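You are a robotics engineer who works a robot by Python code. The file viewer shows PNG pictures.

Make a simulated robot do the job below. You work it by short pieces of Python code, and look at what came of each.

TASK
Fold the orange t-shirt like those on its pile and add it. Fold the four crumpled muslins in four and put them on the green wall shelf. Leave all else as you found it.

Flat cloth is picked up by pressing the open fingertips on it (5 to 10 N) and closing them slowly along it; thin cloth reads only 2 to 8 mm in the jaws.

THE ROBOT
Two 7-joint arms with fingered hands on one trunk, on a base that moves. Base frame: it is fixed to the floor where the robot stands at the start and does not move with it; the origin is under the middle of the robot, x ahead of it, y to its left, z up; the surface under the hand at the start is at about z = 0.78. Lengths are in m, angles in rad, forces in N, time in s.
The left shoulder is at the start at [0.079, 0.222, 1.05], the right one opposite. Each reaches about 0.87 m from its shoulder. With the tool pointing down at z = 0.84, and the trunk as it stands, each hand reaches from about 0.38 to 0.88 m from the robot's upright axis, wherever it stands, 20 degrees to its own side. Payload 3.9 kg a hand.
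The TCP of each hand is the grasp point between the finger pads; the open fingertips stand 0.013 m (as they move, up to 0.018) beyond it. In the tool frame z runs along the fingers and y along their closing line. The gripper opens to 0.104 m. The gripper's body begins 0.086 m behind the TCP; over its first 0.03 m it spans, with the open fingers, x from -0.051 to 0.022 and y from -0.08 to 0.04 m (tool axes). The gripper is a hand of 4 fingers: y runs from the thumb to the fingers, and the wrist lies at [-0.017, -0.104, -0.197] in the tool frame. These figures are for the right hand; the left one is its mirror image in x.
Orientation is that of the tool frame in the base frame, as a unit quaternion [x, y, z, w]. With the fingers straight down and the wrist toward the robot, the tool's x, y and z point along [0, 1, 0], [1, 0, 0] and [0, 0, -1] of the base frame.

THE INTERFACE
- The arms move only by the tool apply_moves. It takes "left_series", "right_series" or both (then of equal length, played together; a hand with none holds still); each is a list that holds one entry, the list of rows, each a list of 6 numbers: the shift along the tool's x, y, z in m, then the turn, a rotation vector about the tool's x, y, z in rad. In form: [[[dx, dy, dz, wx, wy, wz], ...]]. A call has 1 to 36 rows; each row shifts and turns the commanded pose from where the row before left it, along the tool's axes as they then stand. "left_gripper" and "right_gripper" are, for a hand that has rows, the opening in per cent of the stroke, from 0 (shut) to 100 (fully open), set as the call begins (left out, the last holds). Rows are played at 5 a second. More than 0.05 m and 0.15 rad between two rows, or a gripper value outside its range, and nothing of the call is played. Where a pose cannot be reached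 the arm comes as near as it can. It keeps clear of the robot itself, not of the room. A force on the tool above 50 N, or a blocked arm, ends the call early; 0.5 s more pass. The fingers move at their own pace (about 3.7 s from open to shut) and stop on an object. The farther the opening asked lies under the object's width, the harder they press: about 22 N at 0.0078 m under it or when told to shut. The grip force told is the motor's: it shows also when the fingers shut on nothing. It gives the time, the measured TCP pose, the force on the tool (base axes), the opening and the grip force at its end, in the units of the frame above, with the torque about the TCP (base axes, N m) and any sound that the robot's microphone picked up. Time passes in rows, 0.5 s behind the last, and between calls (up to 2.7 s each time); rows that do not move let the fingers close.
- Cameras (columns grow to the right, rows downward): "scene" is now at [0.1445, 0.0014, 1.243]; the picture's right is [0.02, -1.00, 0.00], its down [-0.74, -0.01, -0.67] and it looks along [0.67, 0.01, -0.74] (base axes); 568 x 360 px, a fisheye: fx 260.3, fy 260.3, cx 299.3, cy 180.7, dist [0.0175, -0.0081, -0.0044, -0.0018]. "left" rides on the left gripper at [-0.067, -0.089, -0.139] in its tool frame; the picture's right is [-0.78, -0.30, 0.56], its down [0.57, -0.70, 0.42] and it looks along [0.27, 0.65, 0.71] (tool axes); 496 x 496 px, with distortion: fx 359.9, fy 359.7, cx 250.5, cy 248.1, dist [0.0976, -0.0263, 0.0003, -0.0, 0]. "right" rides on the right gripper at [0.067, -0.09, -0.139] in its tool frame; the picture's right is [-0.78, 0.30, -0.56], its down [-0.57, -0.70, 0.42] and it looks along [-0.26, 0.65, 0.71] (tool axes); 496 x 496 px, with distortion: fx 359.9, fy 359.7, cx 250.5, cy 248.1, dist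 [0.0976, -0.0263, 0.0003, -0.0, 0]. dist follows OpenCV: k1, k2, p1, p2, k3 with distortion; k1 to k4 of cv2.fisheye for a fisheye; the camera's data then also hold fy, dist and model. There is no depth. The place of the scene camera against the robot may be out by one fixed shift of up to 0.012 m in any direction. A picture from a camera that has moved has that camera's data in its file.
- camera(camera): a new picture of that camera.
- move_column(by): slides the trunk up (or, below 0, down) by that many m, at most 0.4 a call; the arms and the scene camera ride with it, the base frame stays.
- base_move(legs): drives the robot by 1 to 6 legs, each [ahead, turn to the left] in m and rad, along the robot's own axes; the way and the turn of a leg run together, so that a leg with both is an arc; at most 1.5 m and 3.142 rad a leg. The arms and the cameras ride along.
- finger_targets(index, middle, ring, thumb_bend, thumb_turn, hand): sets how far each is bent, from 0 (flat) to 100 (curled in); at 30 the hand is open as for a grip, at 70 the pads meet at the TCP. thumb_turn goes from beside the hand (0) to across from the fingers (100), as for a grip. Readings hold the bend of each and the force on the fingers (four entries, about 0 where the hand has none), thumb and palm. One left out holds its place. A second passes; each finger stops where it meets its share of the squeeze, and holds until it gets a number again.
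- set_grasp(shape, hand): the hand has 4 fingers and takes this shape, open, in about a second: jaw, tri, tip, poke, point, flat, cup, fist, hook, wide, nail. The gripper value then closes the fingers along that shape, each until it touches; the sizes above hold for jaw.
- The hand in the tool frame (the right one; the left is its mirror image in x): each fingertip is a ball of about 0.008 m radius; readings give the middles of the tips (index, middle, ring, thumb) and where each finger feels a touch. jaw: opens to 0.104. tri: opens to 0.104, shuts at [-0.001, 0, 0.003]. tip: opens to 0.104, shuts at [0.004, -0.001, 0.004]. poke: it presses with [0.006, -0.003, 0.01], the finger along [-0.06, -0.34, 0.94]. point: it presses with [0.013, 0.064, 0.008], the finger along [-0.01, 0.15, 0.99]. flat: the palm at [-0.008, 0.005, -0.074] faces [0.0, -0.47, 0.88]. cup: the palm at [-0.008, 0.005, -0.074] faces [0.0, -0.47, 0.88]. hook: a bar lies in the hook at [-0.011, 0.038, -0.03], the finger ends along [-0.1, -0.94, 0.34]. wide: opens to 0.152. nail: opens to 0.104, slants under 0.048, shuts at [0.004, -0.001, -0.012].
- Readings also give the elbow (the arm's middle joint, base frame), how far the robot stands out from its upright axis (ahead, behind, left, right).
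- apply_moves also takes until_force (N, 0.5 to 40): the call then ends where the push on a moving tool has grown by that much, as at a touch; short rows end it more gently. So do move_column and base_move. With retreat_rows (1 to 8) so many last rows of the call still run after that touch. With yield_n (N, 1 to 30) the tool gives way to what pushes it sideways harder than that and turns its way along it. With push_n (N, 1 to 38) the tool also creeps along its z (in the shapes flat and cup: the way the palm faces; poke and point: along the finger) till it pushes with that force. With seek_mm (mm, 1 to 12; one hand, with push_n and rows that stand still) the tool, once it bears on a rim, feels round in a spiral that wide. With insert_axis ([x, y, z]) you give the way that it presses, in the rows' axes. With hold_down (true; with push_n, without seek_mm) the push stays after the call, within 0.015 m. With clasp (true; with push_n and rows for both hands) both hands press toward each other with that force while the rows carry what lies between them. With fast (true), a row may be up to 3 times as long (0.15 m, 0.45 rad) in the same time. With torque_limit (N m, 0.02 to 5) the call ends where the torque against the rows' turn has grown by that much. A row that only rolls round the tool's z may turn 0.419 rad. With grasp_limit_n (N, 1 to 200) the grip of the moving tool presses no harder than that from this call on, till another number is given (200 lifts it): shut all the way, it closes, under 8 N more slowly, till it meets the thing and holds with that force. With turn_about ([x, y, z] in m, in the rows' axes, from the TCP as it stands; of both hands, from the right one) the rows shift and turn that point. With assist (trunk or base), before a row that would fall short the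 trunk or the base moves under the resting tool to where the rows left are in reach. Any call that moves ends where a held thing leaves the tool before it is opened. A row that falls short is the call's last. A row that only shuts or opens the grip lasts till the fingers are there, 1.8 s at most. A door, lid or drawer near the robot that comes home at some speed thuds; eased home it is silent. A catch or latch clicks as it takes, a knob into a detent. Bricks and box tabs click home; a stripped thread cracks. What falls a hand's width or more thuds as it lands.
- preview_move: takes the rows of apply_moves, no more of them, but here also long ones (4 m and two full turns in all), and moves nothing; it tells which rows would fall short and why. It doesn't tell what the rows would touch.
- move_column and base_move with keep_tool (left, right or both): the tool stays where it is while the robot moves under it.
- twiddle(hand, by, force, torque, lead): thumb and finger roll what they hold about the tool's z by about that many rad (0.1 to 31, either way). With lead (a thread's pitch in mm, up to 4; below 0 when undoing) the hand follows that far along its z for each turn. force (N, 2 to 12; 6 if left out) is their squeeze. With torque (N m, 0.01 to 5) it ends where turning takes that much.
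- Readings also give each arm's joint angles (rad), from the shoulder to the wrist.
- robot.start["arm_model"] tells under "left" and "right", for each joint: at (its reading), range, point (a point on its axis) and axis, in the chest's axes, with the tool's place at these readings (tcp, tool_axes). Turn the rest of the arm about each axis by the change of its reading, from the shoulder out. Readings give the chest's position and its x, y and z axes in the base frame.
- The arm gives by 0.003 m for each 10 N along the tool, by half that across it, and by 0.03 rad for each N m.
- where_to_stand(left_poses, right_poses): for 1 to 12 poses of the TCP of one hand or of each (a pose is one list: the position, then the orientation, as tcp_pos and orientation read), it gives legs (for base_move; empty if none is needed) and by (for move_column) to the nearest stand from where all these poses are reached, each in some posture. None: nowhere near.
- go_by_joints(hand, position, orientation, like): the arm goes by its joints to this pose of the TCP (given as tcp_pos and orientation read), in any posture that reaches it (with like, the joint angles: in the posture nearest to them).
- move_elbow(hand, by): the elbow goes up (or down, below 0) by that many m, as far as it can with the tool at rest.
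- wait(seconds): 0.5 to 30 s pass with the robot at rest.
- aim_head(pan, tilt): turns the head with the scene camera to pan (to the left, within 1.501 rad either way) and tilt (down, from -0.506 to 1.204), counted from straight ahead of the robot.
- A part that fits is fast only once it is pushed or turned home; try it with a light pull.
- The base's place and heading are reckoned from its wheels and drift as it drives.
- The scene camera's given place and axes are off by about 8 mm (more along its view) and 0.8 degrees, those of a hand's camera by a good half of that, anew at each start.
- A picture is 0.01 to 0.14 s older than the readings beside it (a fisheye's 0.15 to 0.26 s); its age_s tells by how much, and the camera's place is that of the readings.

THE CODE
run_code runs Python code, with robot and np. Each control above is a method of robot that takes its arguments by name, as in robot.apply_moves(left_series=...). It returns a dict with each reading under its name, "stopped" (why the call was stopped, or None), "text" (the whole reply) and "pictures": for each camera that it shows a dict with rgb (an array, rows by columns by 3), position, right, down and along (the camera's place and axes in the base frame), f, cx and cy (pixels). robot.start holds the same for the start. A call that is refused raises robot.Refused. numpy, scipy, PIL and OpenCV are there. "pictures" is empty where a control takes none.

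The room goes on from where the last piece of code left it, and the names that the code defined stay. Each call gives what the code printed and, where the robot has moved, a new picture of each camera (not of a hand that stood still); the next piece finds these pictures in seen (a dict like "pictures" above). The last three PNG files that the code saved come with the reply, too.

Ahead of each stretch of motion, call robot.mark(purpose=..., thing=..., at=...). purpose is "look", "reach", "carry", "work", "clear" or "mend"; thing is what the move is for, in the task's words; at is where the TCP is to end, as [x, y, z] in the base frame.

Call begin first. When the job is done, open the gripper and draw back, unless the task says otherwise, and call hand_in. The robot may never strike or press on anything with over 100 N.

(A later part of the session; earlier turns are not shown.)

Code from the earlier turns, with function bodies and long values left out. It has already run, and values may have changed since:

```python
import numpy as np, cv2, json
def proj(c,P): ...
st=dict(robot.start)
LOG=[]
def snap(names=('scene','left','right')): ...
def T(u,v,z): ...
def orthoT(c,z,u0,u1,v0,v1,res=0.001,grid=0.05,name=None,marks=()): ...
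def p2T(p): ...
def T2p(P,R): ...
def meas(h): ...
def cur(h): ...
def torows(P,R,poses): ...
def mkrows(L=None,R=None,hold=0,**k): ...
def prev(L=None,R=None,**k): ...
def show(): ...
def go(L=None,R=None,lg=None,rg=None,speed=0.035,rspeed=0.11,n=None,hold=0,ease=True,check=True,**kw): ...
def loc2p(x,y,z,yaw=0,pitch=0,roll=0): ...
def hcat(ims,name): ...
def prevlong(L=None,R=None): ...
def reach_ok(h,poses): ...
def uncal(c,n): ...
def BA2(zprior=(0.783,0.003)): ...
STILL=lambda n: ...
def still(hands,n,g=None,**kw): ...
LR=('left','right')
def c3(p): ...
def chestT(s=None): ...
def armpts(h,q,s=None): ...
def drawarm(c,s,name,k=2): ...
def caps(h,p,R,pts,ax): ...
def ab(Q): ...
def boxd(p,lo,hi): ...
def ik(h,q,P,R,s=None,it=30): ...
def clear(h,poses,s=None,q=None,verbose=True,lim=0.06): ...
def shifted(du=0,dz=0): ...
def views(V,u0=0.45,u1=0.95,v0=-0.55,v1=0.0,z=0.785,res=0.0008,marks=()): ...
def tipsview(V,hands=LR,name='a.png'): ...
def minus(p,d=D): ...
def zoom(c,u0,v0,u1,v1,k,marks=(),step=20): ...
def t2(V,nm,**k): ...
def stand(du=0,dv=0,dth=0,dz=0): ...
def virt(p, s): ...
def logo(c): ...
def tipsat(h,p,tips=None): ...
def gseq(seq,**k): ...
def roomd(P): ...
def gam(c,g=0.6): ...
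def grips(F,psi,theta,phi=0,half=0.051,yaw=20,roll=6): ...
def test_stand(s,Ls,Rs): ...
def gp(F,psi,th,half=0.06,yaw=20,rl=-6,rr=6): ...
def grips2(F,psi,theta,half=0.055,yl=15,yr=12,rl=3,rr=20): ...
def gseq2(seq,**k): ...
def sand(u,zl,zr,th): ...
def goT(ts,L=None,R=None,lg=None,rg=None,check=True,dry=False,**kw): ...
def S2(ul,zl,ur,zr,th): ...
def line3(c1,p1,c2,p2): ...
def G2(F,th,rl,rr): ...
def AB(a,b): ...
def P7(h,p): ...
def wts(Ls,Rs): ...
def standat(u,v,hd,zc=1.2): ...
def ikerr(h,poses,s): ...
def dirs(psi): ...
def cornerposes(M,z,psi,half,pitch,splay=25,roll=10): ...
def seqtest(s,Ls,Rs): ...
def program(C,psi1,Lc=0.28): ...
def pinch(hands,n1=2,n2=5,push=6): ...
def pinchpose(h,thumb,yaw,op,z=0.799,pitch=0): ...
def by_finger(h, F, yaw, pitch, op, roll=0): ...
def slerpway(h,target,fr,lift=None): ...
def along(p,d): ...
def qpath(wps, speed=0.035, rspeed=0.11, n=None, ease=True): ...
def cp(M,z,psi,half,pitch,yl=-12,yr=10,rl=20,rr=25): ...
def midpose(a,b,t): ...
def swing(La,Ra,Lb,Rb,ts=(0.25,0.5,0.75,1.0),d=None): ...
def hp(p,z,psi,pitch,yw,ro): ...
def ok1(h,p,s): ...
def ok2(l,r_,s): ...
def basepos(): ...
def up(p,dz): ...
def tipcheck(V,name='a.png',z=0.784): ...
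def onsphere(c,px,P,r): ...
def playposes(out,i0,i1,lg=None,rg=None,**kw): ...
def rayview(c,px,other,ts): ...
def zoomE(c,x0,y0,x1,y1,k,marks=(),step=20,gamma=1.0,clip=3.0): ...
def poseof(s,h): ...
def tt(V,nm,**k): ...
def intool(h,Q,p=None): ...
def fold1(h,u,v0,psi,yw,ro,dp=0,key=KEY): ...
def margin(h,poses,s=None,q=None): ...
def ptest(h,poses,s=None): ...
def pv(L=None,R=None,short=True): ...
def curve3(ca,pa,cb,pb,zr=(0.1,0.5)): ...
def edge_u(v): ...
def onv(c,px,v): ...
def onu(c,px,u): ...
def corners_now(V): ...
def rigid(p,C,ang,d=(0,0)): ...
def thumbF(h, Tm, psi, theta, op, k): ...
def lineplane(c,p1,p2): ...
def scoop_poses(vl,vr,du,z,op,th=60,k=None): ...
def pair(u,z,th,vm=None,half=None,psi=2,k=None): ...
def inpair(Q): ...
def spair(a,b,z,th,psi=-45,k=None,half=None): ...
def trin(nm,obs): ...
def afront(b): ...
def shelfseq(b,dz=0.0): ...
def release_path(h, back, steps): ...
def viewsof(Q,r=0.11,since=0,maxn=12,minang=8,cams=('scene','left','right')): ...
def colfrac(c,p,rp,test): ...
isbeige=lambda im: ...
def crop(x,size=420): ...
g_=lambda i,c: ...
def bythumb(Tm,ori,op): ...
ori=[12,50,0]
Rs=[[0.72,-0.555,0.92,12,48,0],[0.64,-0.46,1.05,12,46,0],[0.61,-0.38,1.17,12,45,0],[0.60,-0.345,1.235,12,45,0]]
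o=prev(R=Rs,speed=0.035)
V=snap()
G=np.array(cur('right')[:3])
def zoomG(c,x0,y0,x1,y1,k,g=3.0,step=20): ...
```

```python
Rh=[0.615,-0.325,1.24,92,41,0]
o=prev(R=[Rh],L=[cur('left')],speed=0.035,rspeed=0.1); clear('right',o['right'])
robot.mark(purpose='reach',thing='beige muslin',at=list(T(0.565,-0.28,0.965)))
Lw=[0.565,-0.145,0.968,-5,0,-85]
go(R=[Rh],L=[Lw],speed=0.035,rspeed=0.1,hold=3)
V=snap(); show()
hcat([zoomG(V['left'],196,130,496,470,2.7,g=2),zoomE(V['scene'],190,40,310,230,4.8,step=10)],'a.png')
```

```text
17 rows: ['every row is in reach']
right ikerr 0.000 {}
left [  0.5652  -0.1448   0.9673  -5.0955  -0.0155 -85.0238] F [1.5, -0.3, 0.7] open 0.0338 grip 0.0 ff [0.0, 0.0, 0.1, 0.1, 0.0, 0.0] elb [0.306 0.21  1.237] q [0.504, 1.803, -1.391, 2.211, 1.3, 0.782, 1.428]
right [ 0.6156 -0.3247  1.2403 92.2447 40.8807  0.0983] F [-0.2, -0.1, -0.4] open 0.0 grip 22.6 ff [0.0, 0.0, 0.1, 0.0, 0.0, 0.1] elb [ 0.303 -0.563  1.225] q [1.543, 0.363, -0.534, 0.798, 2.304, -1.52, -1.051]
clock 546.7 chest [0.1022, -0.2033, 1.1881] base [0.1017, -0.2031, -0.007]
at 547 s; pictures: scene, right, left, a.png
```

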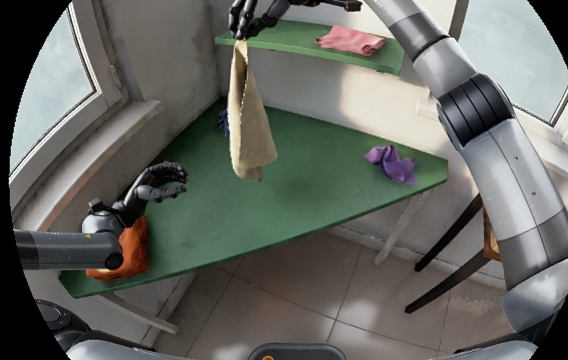

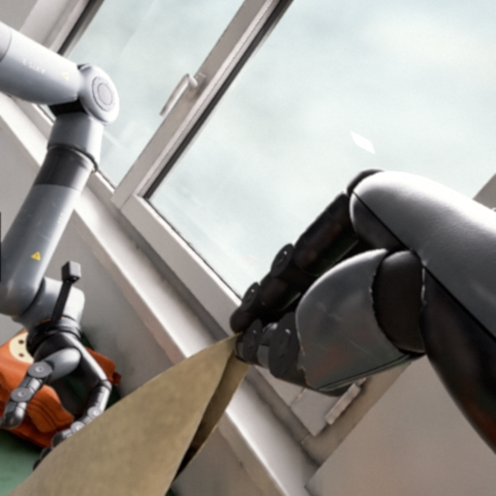

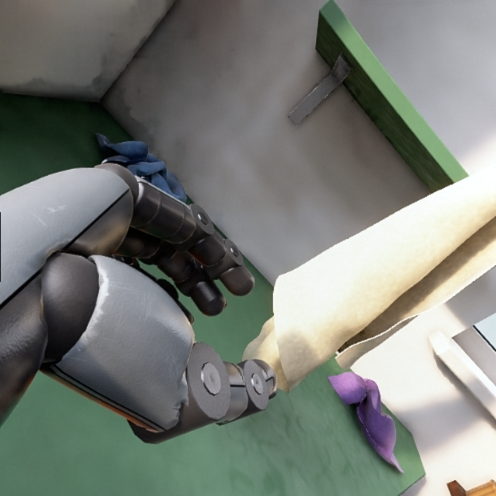

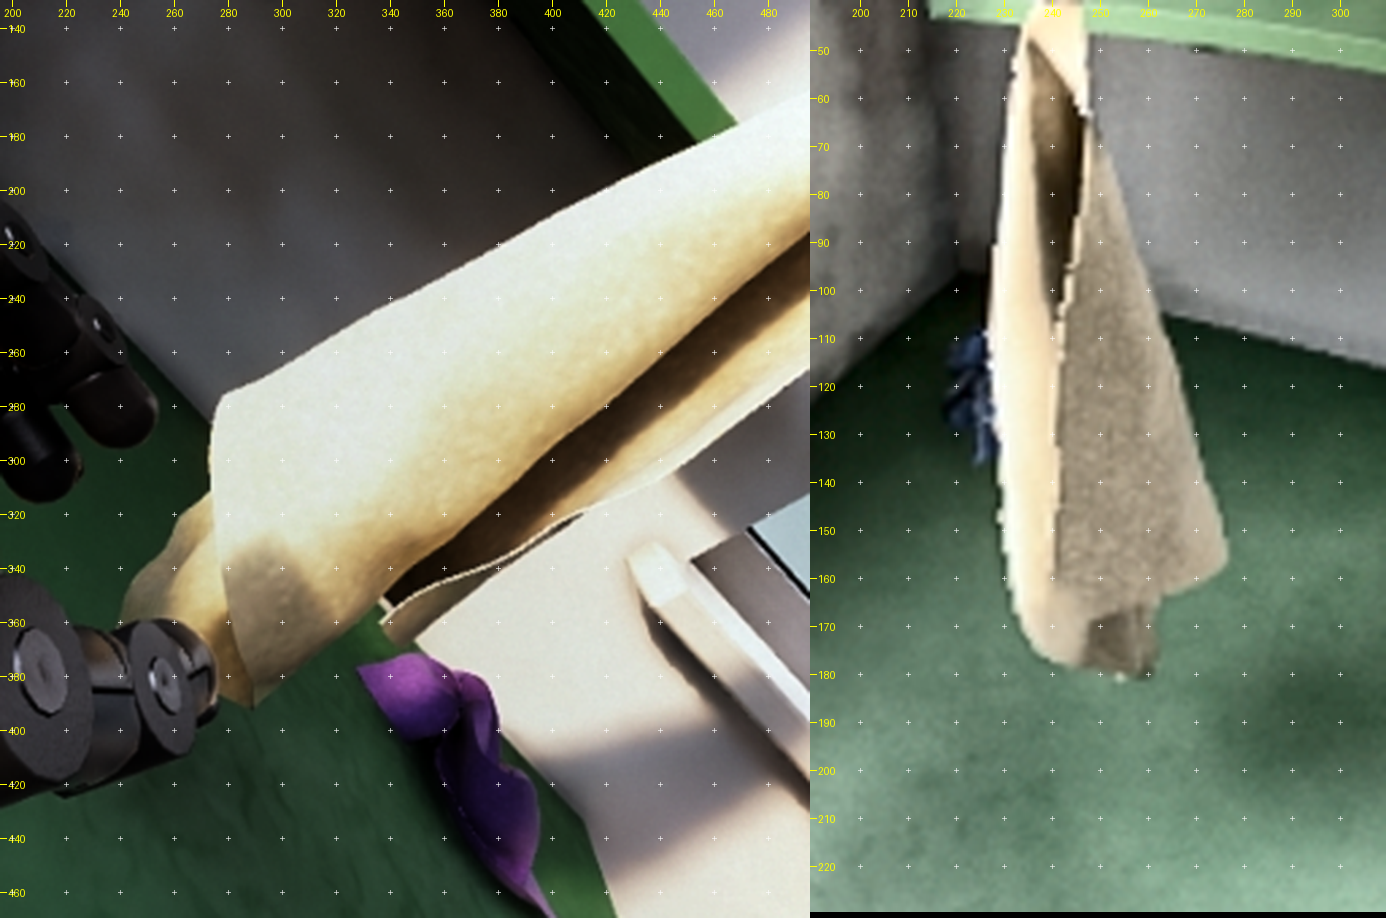

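```python
V=snap()
hcat([zoomG(V['left'],230,230,470,430,4,g=1.6),zoomE(V['scene'],210,110,300,200,9,step=10)],'a.png')
```

```text
at 550 s; pictures: a.png
```

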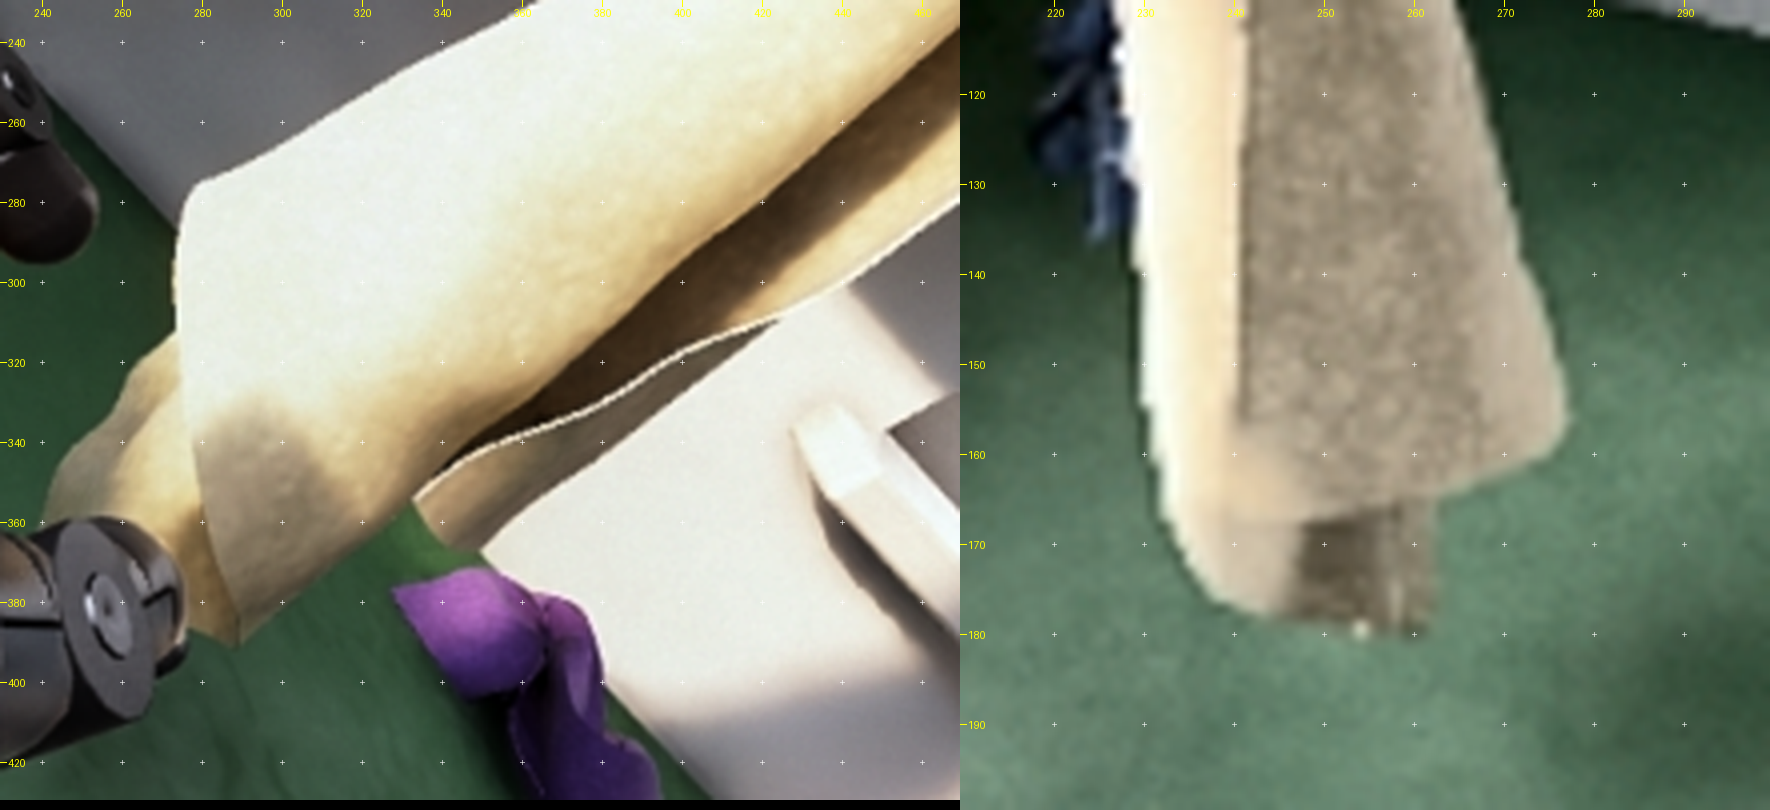

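```python
G=np.array(cur('right')[:3])
def tt(V,nm,h='right',**k):
    Q=t2(V,nm,**k); G=poseof(V['st'],h)[:3]; print('     dist from grip %.3f'%np.linalg.norm(Q-G)); return Q
A=tt(V,'A',left=(333,354),scene=(239.5,167.5))
_=tt(V,'fold',left=(350,367),scene=(276,159))
for q,e in curve3(V['left'],[(345,343),(380,330),(420,310),(460,286)],V['scene'],[(239.5,167),(240.5,150),(241,120),(243,95),(247,65)],zr=(0.2,0.45)): print('edge',np.round(q,3),round(e,1))
for q,e in curve3(V['left'],[(289,391),(283,360),(277,330),(273,300),(278,277)],V['scene'],[(229,140),(231,160),(234,172),(240,177),(247,178),(262,180)],zr=(0.2,0.45)): print('lobe hem',np.round(q,3),round(e,1),np.linalg.norm(q-G).round(3))
print(intool('left',A),onsphere(V['left'],(333,354),G,0.285))
```

```text
A [ 0.5721 -0.2817  0.9568] [[np.float64(-0.4), np.float64(1.3)], [np.float64(-0.1), np.float64(-0.4)]]
     dist from grip 0.290
fold [ 0.5823 -0.3707  0.938 ] [[np.float64(0.6), np.float64(-3.2)], [np.float64(0.2), np.float64(1.3)]]
     dist from grip 0.308
edge [ 0.576 -0.285  0.969] 0.1
edge [ 0.572 -0.29   0.997] 0.1
edge [ 0.571 -0.295  1.028] 0.1
edge [ 0.573 -0.301  1.059] 0.0
lobe hem [ 0.58  -0.329  0.885] 0.0 0.357
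lobe hem [ 0.587 -0.272  0.921] 0.0 0.325
lobe hem [ 0.609 -0.267  0.929] 0.0 0.317
lobe hem [ 0.634 -0.268  0.937] 0.0 0.309
lobe hem [ 0.651 -0.271  0.95 ] 0.0 0.298
[-0.0013  0.019   0.1362] None
at 550 s; pictures: none, as the robot has not moved
```

```python
Lg=[0.559,-0.295,0.969,12,0,-85]
L1=along(Lg,[0,0,-0.022])
o=prev(L=[L1],speed=0.025); clear('left',o['left'])
go(L=[L1],speed=0.025)
V=snap(); show()
hcat([zoomG(V['left'],160,220,400,420,4,g=1.6),zoomE(V['scene'],200,110,290,200,9,step=10)],'a.png')
```

```text
8 rows: ['every row is in reach']
left ikerr 0.000 {}
left [  0.5541  -0.2738   0.9712  11.8677  -0.297  -85.0795] F [1.2, -0.2, 0.9] open 0.0338 grip 0.0 ff [0.0, 0.0, 0.1, 0.0, 0.1, 0.0] elb [0.363 0.178 1.179] q [0.698, 1.504, -1.309, 2.419, 2.358, 0.874, 0.447]
right [ 0.6156 -0.3248  1.2403 92.1054 40.8885  0.1502] F [-0.3, -0.1, -0.3] open 0.0 grip 21.9 ff [0.1, 0.0, 0.0, 0.1, 0.1, 0.1] elb [ 0.303 -0.563  1.225] q [1.541, 0.365, -0.534, 0.799, 2.304, -1.52, -1.049]
clock 552.2 chest [0.1022, -0.2032, 1.1883] base [0.1017, -0.2031, -0.007]
at 552 s; pictures: scene, left, a.png
```

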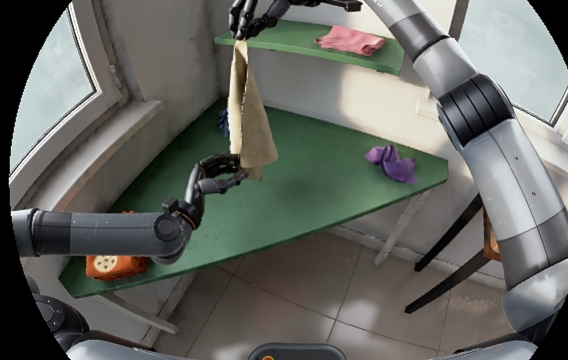

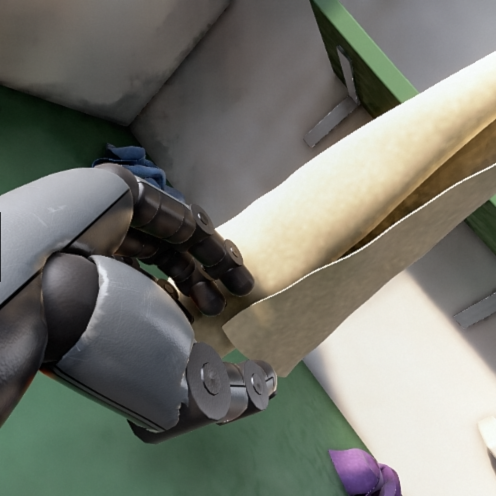

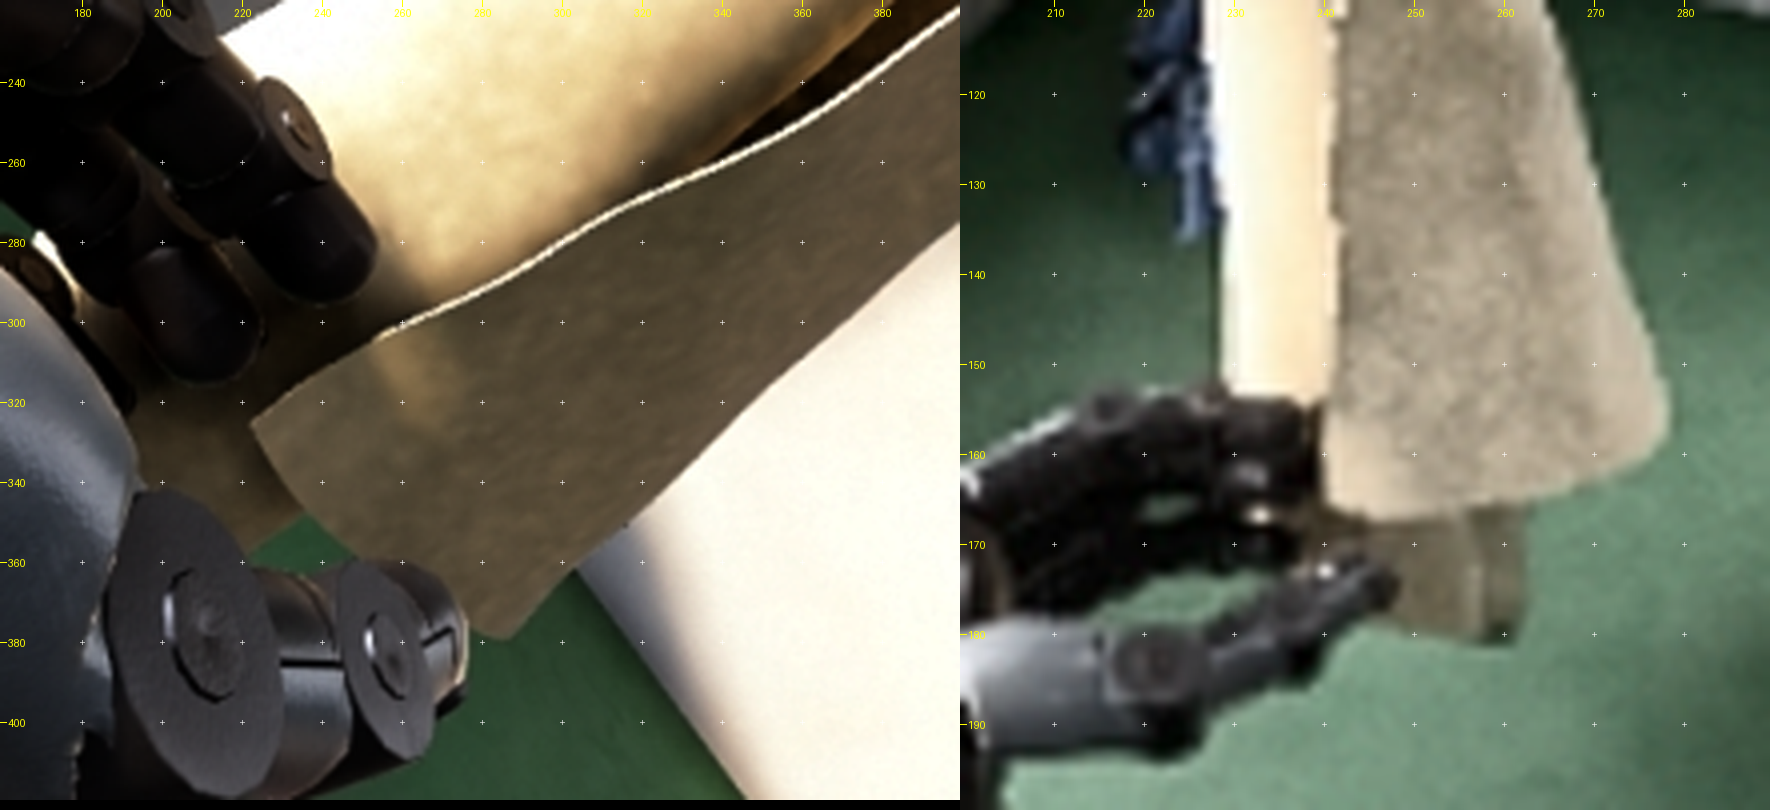

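```python
A2=tt(V,'A',left=(222,326),scene=(240.3,166.5)); print(intool('left',A2))
A3=trin('A',[(V['left'],(222,326)),(LOG[-2]['left'],(333,354))]); print(intool('left',A3))
print(st['left_fingertips'])
for tp in tipsat('left',cur('left')): print(np.round(tp,3),np.round(proj(V['scene'],T(*tp)),1))
```

```text
A [ 0.5745 -0.2842  0.9541] [[np.float64(0.5), np.float64(-1.9)], [np.float64(0.2), np.float64(0.4)]]
     dist from grip 0.292
[0.0157 0.018  0.0157]
A [ 0.572 -0.283  0.956] ab [0.605 0.205] [[1.5, -1.8], [-0.8, 1.5]]
[0.0139 0.0162 0.0136]
[[-0.0085, 0.0242, 0.004], [0.011, 0.0254, 0.0042], [0.0326, 0.0255, 0.0002], [0.0003, -0.0252, 0.0031]]
[ 0.579 -0.273  0.979] [233.7 159.1]
[ 0.58  -0.272  0.96 ] [234.4 165.1]
[ 0.578 -0.266  0.939] [233.7 172.3]
[ 0.53  -0.282  0.971] [242.3 176.3]
at 552 s; pictures: none, as the robot has not moved
```

```python
p0=cur('left')
go(L=[along(p0,[0.001,0.004,0.008]),along(p0,[0.003,0.005,0.027])],n=4)
V0=snap(('left',))
goT([0.6,1.0,1.6],L=[along(p0,[0.003,0.008,0.027]),along(p0,[0.003,0.012,0.026]),along(p0,[0.003,0.012,0.026])],lg=0)
V=snap(); show()
hcat([zoomG(V0['left'],160,220,400,420,3.6,g=1.0),zoomG(V['left'],160,220,400,420,3.6,g=1.0)],'a.png')
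```

```text
left [  0.5714  -0.296    0.9664  12.1902  -0.2573 -84.7842] F [1.2, -0.4, 1.1] open 0.0 grip 22.5 ff [0.0, 0.1, 0.1, 0.0, 0.0, 0.0] elb [0.377 0.162 1.163] q [0.733, 1.414, -1.295, 2.34, 2.423, 0.862, 0.389]
right [ 0.6156 -0.3249  1.2402 92.1054 40.8885  0.1502] F [-0.3, 0.0, -0.7] open 0.0 grip 21.7 ff [0.0, 0.1, 0.0, 0.1, 0.0, 0.1] elb [ 0.303 -0.563  1.225] q [1.541, 0.363, -0.534, 0.799, 2.302, -1.52, -1.049]
clock 557.3 chest [0.1022, -0.2034, 1.1883] base [0.1017, -0.2031, -0.007]
at 558 s; pictures: scene, left, a.png
```

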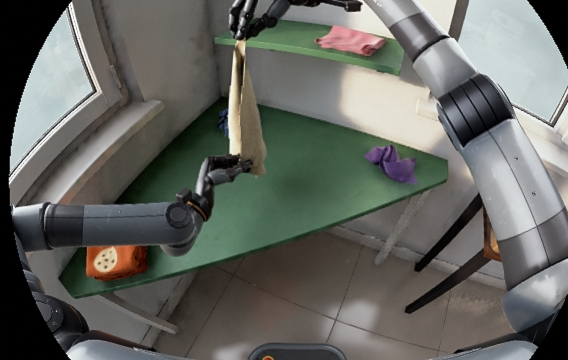

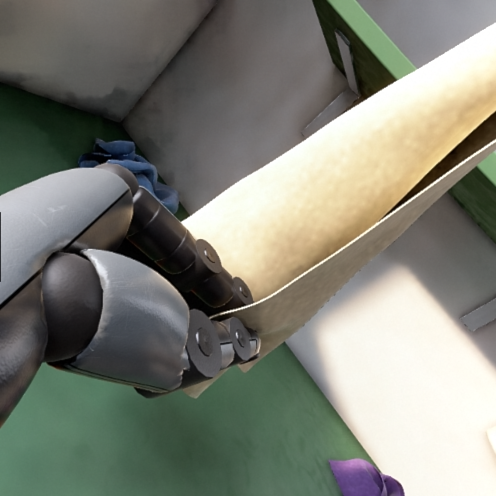

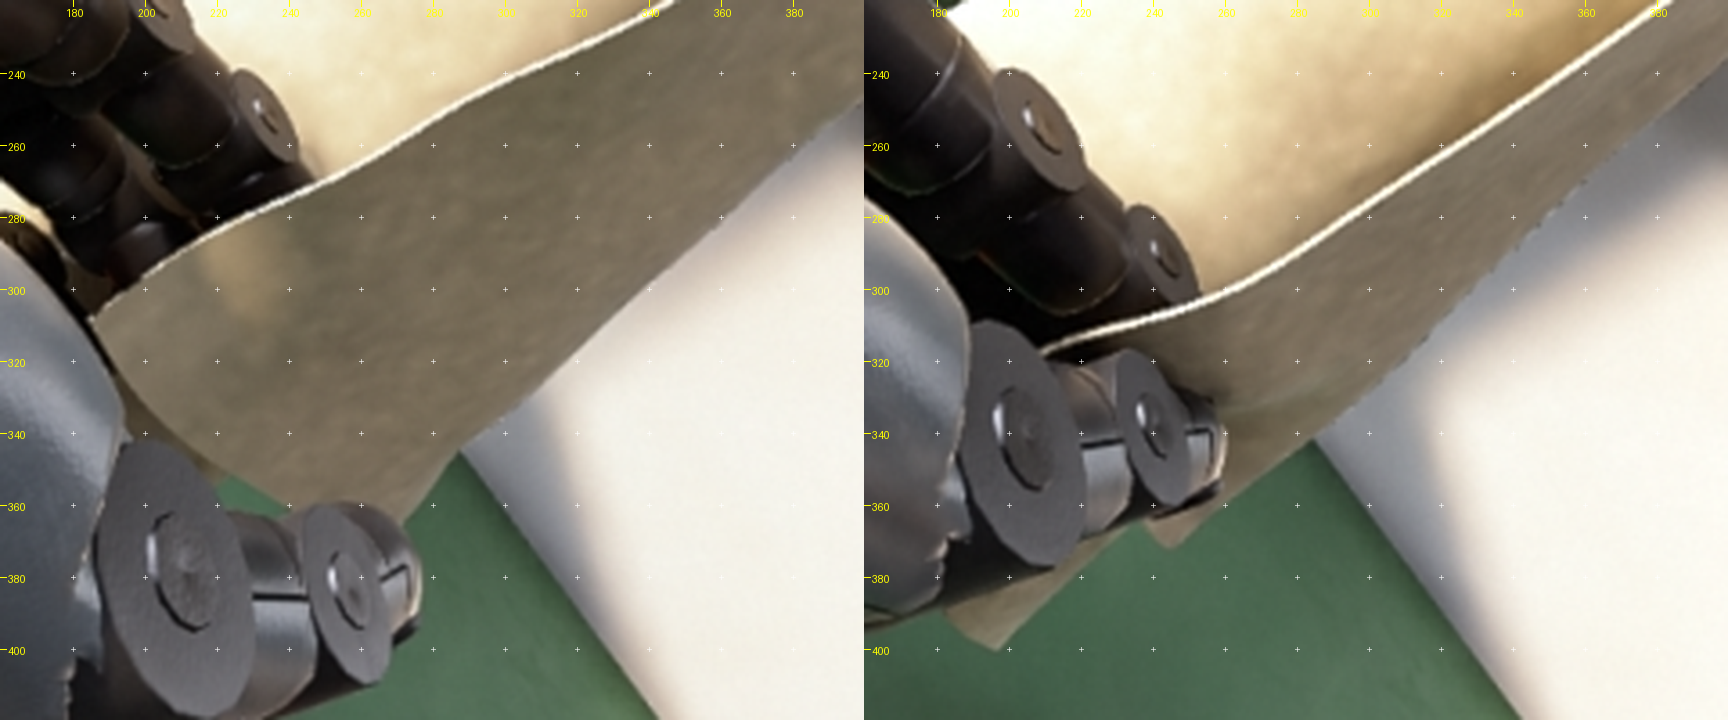

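```python
v0=-0.275; psi=-88; f,n=dirs(psi); SP=0.272
R0p=np.array([0.432,v0-0.004]); L0p=R0p+SP*n
Lh=hp(L0p,1.10,psi,35,6,0); Rh=hp(R0p,1.10,psi,35,15,55)
W2=cp((0.575,-0.30),1.15,-12,SP/2-0.002,35,yl=-12,yr=12,rl=25,rr=25)
sl,sr=swing(cur('left'),cur('right'),W2[0],W2[1],ts=(0.33,0.66,1.0),d=0.262)
sl2,sr2=swing(W2[0],W2[1],Lh,Rh,ts=(0.33,0.66,1.0),d=0.266)
Ls=sl+sl2; Rs=sr+sr2
print(np.round(Ls,2)); print(np.round(Rs,2))
o=prev(L=Ls,R=Rs,rspeed=0.125,speed=0.04); clear('left',o['left']); clear('right',o['right'])
print(np.round(np.linalg.norm(o['left'][:,:3]-o['right'][:,:3],axis=1),3))
```

```text
[[  0.58  -0.24   1.01   6.39  16.79 -67.21]
 [  0.6   -0.19   1.08  -5.77  30.96 -45.51]
 [  0.6   -0.17   1.15 -26.09  39.27 -16.46]
 [  0.65  -0.18   1.13 -44.56  38.86 -11.8 ]
 [  0.69  -0.23   1.12 -62.68  37.33  -7.59]
 [  0.7   -0.27   1.1  -80.69  34.78  -4.19]]
[[  0.59  -0.37   1.23  62.31  42.62   5.66]
 [  0.57  -0.42   1.19  32.15  42.06  11.65]
 [  0.55  -0.43   1.15   2.09  39.27  16.46]
 [  0.5   -0.4    1.13 -21.43  44.91  24.01]
 [  0.45  -0.34   1.12 -47.7   47.67  34.8 ]
 [  0.43  -0.28   1.1  -75.5   46.69  46.76]]
22 rows: ['left hand would fall short: row 10, 11 (row 10: joint 2, 4 at its end (1 is at the shoulder); short by 0.025 m and 0.122 rad; another posture of the arm reaches the last pose; with assist the robot looks for a place from which the rows are in reach)']
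left ikerr 0.003 {}
right ikerr 0.000 {}
[0.277 0.273 0.268 0.264 0.261 0.26  0.26  0.262 0.261 0.261 0.264 0.267 0.267 0.264 0.265 0.267 0.265 0.266 0.268 0.27  0.272 0.272]
at 558 s; pictures: scene
```

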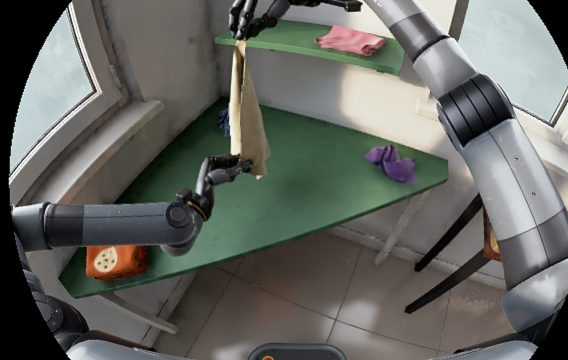

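```python
for M_,z_,p_ in(((0.605,-0.32),1.13,-22),((0.62,-0.33),1.12,-25)):
    W2=cp(M_,z_,p_,SP/2-0.002,35,yl=-10,yr=18,rl=25,rr=25)
    sl,sr=swing(cur('left'),cur('right'),W2[0],W2[1],ts=(0.33,0.66,1.0),d=0.262)
    sl2,sr2=swing(W2[0],W2[1],Lh,Rh,ts=(0.5,1.0),d=0.268)
    Ls=sl+sl2; Rs=sr+sr2
    o=prev(L=Ls,R=Rs,rspeed=0.125,speed=0.04); clear('left',o['left']); clear('right',o['right'])
    print(np.round(np.linalg.norm(o['left'][:,:3]-o['right'][:,:3],axis=1),3))
    if 'every' in pv(list(o['left']),list(o['right']))[0]: break
```

```text
22 rows: ["left hand would fall short: row 15 (row 15: the arm can't take that pose from this posture; short by 0.011 m and 0.07 rad; another posture of the arm reaches the last pose; with assist the robot looks for a place from which the rows are in reach)"]
left ikerr 0.078 {}
right ikerr 0.000 {}
[0.278 0.274 0.269 0.265 0.262 0.26  0.259 0.261 0.262 0.26  0.262 0.265 0.268 0.265 0.262 0.263 0.268 0.27  0.27  0.27  0.271 0.272]
22 rows: ['every row is in reach']
left ikerr 0.000 {}
right ikerr 0.000 {}
[0.278 0.275 0.27  0.265 0.262 0.26  0.259 0.261 0.262 0.261 0.26  0.263 0.267 0.267 0.263 0.263 0.267 0.269 0.27  0.27  0.271 0.272]
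at 558 s; pictures: scene
```

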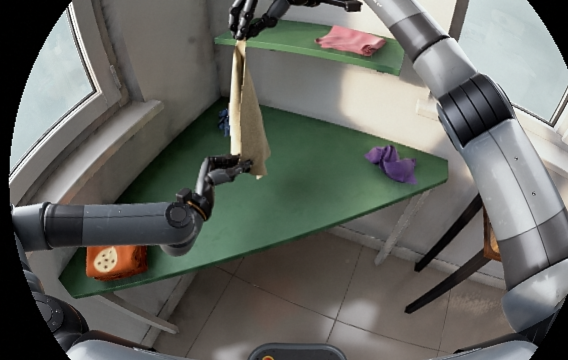

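```python
def lay1(L0p,R0p,psi=-88):
    f,n=dirs(psi)
    KL=[(0.025,1.055,35,6,15,55),(0.13,0.96,37,10,20,52),(0.238,0.882,40,16,24,50)]
    return [hp(L0p+f*d,z,psi,p,yl,2) for d,z,p,yl,yw,ro in KL],[hp(R0p+f*d,z,psi,p,yw,ro) for d,z,p,yl,yw,ro in KL]
l1,r1=lay1(L0p,R0p)
t_=pv(list(o['left'])+l1,list(o['right'])+r1); print(t_)
assert 'every' in t_[0]
robot.mark(purpose='work',thing='beige muslin',at=list(T(*Rh[:3])))
go(L=Ls,R=Rs,rspeed=0.125,speed=0.04)
V=snap(); show()
hcat([zoomE(V[h],0,0,496,496,1.6,step=40) for h in LR],'b.png')
```

```text
['every row is in reach']
left [  0.7033  -0.2692   1.1001 -80.7825  34.9624  -4.1423] F [-1.4, -0.7, 0.4] open 0.0 grip 22.3 ff [0.0, 0.1, 0.1, 0.0, 0.0, 0.0] elb [0.413 0.128 1.199] q [0.991, 1.337, -0.771, 1.555, 2.52, -0.822, -0.958]
right [  0.4329  -0.2782   1.0986 -75.6527  46.7056  46.6354] F [3.4, 0.4, 0.0] open 0.0 grip 21.9 ff [0.0, 0.0, 0.1, 0.0, 0.0, 0.0] elb [ 0.183 -0.46   0.951] q [0.59, -0.059, -1.344, 1.868, -1.243, -2.011, 1.648]
clock 564.9 chest [0.1023, -0.2032, 1.1887] base [0.1017, -0.2031, -0.007]
at 565 s; pictures: scene, right, left, b.png
```

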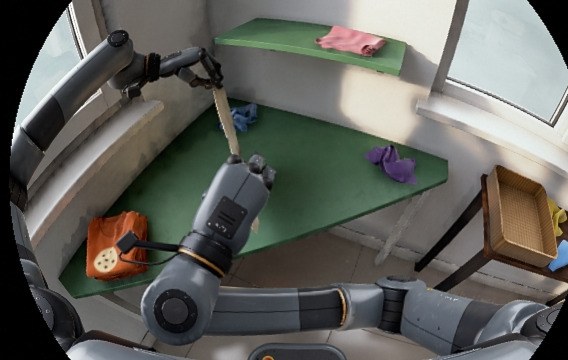

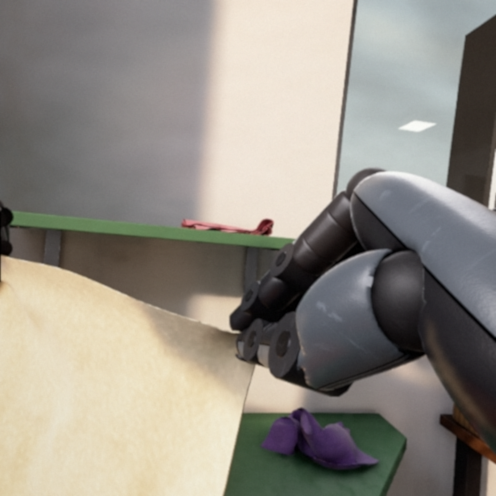

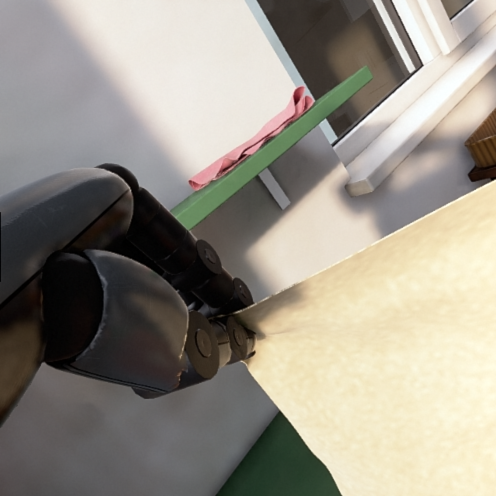

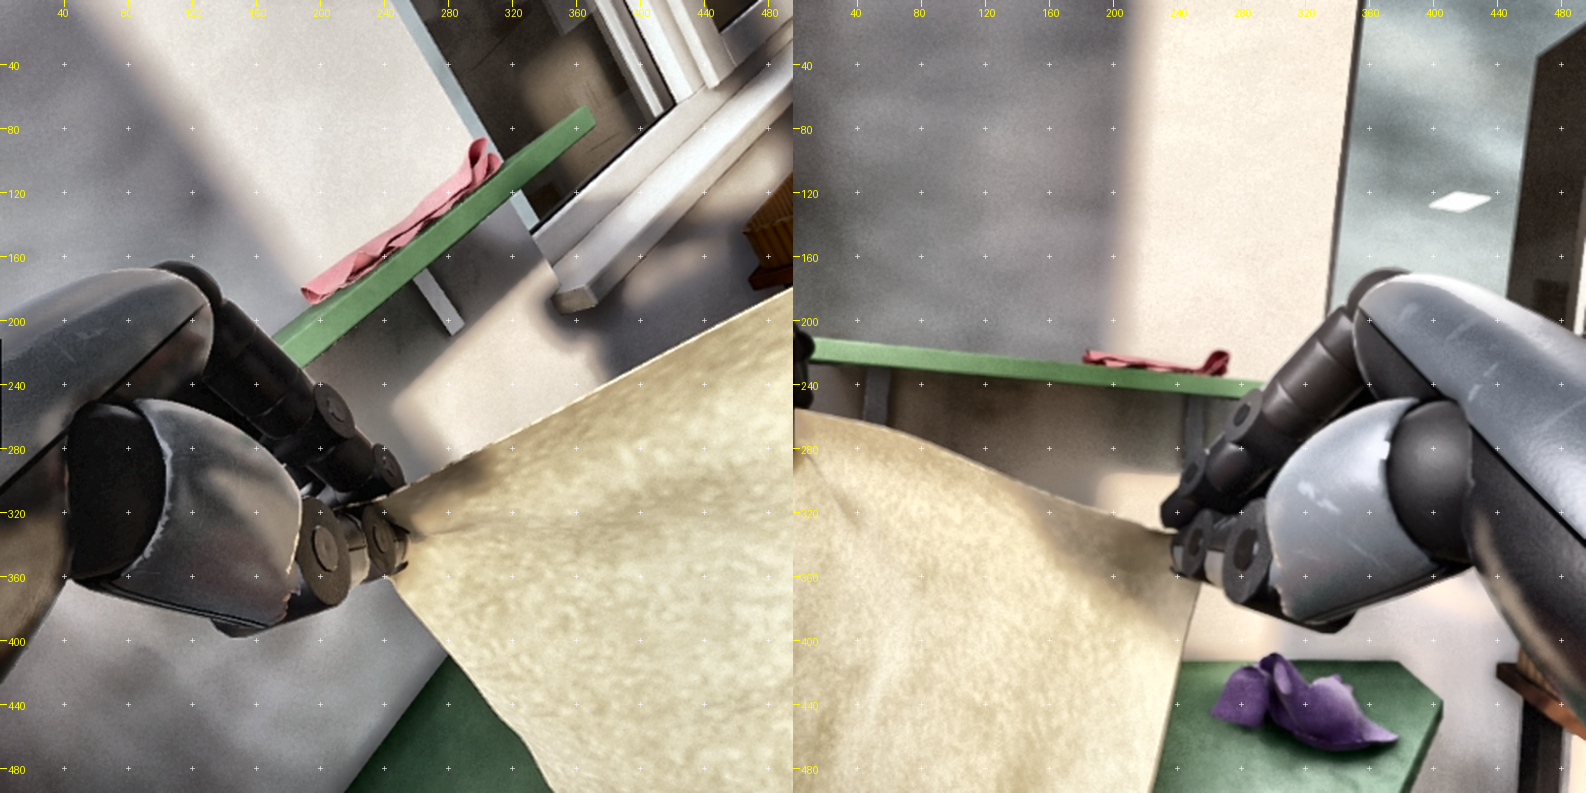

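```python
SP=0.266; L0p=R0p+SP*n
l1,r1=lay1(L0p,R0p)
o=prev(L=l1,R=r1,speed=0.022); clear('left',o['left']); clear('right',o['right'])
go(L=l1,R=r1,speed=0.022)
V=snap(); show()
orthoT(V['scene'],0.783,0.35,0.85,-0.65,-0.15,0.0007,0.05,'a.png',())
```

```text
17 rows: ['every row is in reach']
left ikerr 0.000 {}
right ikerr 0.000 {}
left [  0.706   -0.5078   0.8823 -67.4725  38.5946 -10.979 ] F [0.7, 0.1, 0.6] open 0.0 grip 22.3 ff [0.0, 0.0, 0.0, 0.0, 0.0, 0.0] elb [ 0.445 -0.063  1.069] q [0.972, 0.522, -0.911, 1.031, 2.258, -0.414, -1.101]
right [  0.4417  -0.5173   0.8824 -61.1084  55.5837  29.9626] F [0.7, -0.3, 0.0] open 0.0 grip 22.0 ff [0.0, 0.0, 0.0, 0.1, 0.0, 0.1] elb [ 0.005 -0.633  0.955] q [0.152, 0.7, -1.141, 1.85, -1.288, -1.459, 2.171]
clock 569.7 chest [0.1021, -0.2035, 1.1886] base [0.1017, -0.2031, -0.007]
at 570 s; pictures: scene, right, left, a.png
```

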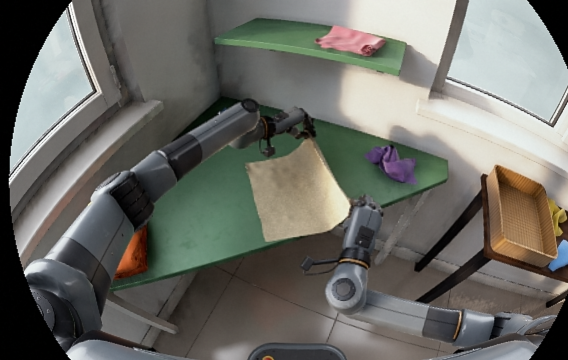

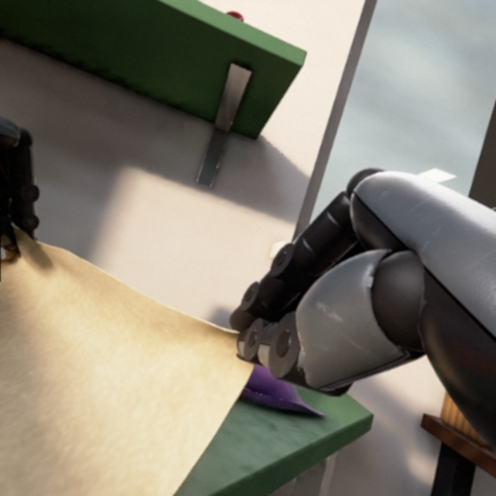

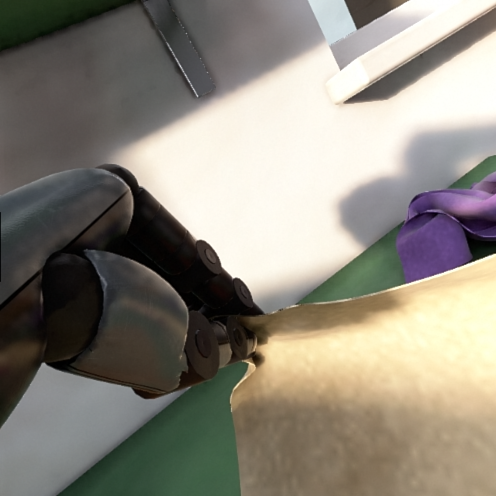

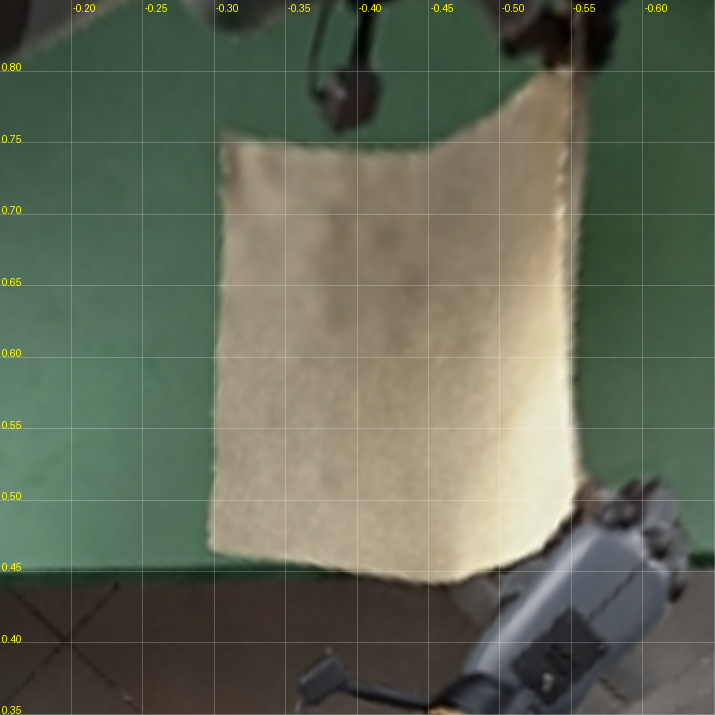

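```python
def foldback(N,F,offR,offL,inR,SP,yl=(14,12,10,10)):
    N=np.array(N);F=np.array(F); n_=(F-N)/np.linalg.norm(F-N); f_=np.array([n_[1],-n_[0]]); ps=np.degrees(np.arctan2(f_[1],f_[0]))
    Rb=N+inR*n_+offR*f_; Lb=N+(inR+SP)*n_+offL*f_
    KR=[(0.13,0.895,38),(0.075,0.868,40),(0.03,0.828,43),(0.008,0.808,45),(0.0,0.803,45)]
    ps2=-88
    Ls=[hp(Lb+f_*d,z,ps2,p,y,0) for (d,z,_),y,p in zip(KR,list(yl)+[yl[-1]],(38,38,39,40,40))]
    Rs=[hp(Rb+f_*d,z,ps2,p,y,46) for (d,z,p),y in zip(KR,(22,22,24,24,24))]
    return Ls,Rs,f_,n_
Ls,Rs,f,n=foldback((0.464,-0.296),(0.756,-0.306),0.017,0.023,0.008,0.266)
print(np.round(Ls,3),np.round(Rs,3))
o=prev(L=Ls,R=Rs,speed=0.02); clear('left',o['left']); clear('right',o['right'])
```

```text
[[  0.733  -0.458   0.895 -70.443  36.682 -10.703]
 [  0.734  -0.403   0.868 -72.904  37.028  -9.226]
 [  0.736  -0.358   0.828 -75.217  38.299  -8.004]
 [  0.737  -0.336   0.808 -75.038  39.273  -8.29 ]
 [  0.737  -0.328   0.803 -75.038  39.273  -8.29 ]] [[  0.467  -0.443   0.895 -63.26   51.552  28.316]
 [  0.469  -0.388   0.868 -62.148  53.361  26.914]
 [  0.47   -0.343   0.828 -56.911  56.826  21.801]
 [  0.471  -0.321   0.808 -55.24   58.524  19.823]
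 [  0.471  -0.313   0.803 -55.24   58.524  19.823]]
14 rows: ['every row is in reach']
left ikerr 0.000 {'table': (0.022, 'wrist', 13)}
right ikerr 0.000 {'table': (0.023, 'thumb', 13)}
at 573 s; pictures: scene
```

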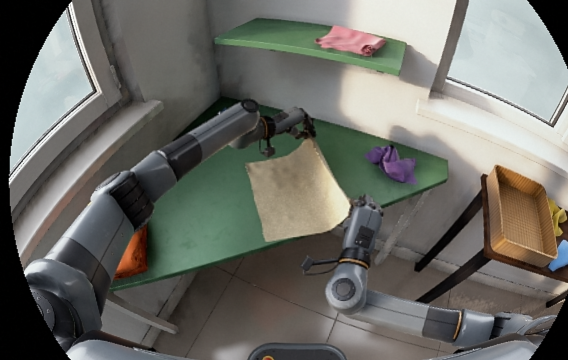

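```python
def foldback(N,F,offR,offL,inR,SP,yl=(14,12,10,10),over=False):
    N=np.array(N);F=np.array(F); n_=(F-N)/np.linalg.norm(F-N); f_=np.array([n_[1],-n_[0]]); ps2=-88
    Rb=N+inR*n_+offR*f_; Lb=N+(inR+SP)*n_+offL*f_
    KR=[(0.13,0.895),(0.075,0.868),(0.03,0.828),(0.008,0.809),(0.0,0.804)]
    Ls=[hp(Lb+f_*d,z,ps2,p,y,0) for (d,z),y,p in zip(KR,list(yl)+[yl[-1]],(38,38,39,39,39))]
    Rs=[hp(Rb+f_*d,z,ps2,p,22,44) for (d,z),p in zip(KR,(38,38,37,36,36))]
    return Ls,Rs,f_,n_
Ls,Rs,f,n=foldback((0.464,-0.296),(0.756,-0.306),0.017,0.023,0.008,0.266)
o=prev(L=Ls,R=Rs,speed=0.02); clear('left',o['left']); clear('right',o['right']); print(np.round(tipsat('right',Rs[-1]),3))
robot.mark(purpose='work',thing='beige muslin',at=list(T(*Rs[-1][:3])))
go(L=Ls,R=Rs,speed=0.02)
V=snap(); show()
orthoT(V['scene'],0.787,0.38,0.80,-0.53,-0.23,0.0005,0.02,'a.png',())
hcat([zoomE(V[h],0,100,496,496,1.7,step=40) for h in LR],'b.png')
```

```text
14 rows: ['every row is in reach']
left ikerr 0.000 {'table': (0.027, 'wrist', 13)}
right ikerr 0.000 {'table': (0.028, 'thumb', 13)}
[[ 0.478 -0.31   0.805]
 [ 0.469 -0.324  0.8  ]
 [ 0.453 -0.334  0.795]
 [ 0.47  -0.311  0.796]]
left [  0.7375  -0.3279   0.804  -75.0955  38.5044  -7.8294] F [0.2, -0.2, 0.8] open 0.0 grip 21.6 ff [0.0, 0.1, 0.0, 0.1, 0.1, 0.0] elb [ 0.429 -0.019  1.044] q [0.806, 0.592, -0.609, 0.703, 2.36, -0.958, -1.569]
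right [  0.4708  -0.3128   0.8037 -63.0538  49.1173  27.2744] F [0.8, -0.2, 0.2] open 0.0 grip 21.8 ff [0.1, 0.0, 0.0, 0.1, 0.0, 0.0] elb [ 0.088 -0.454  0.907] q [0.222, -0.005, -1.319, 1.203, -1.314, -1.67, 2.187]
clock 578.8 chest [0.1023, -0.2033, 1.188] base [0.1017, -0.2031, -0.007]
at 579 s; pictures: scene, right, left, a.png, b.png
```

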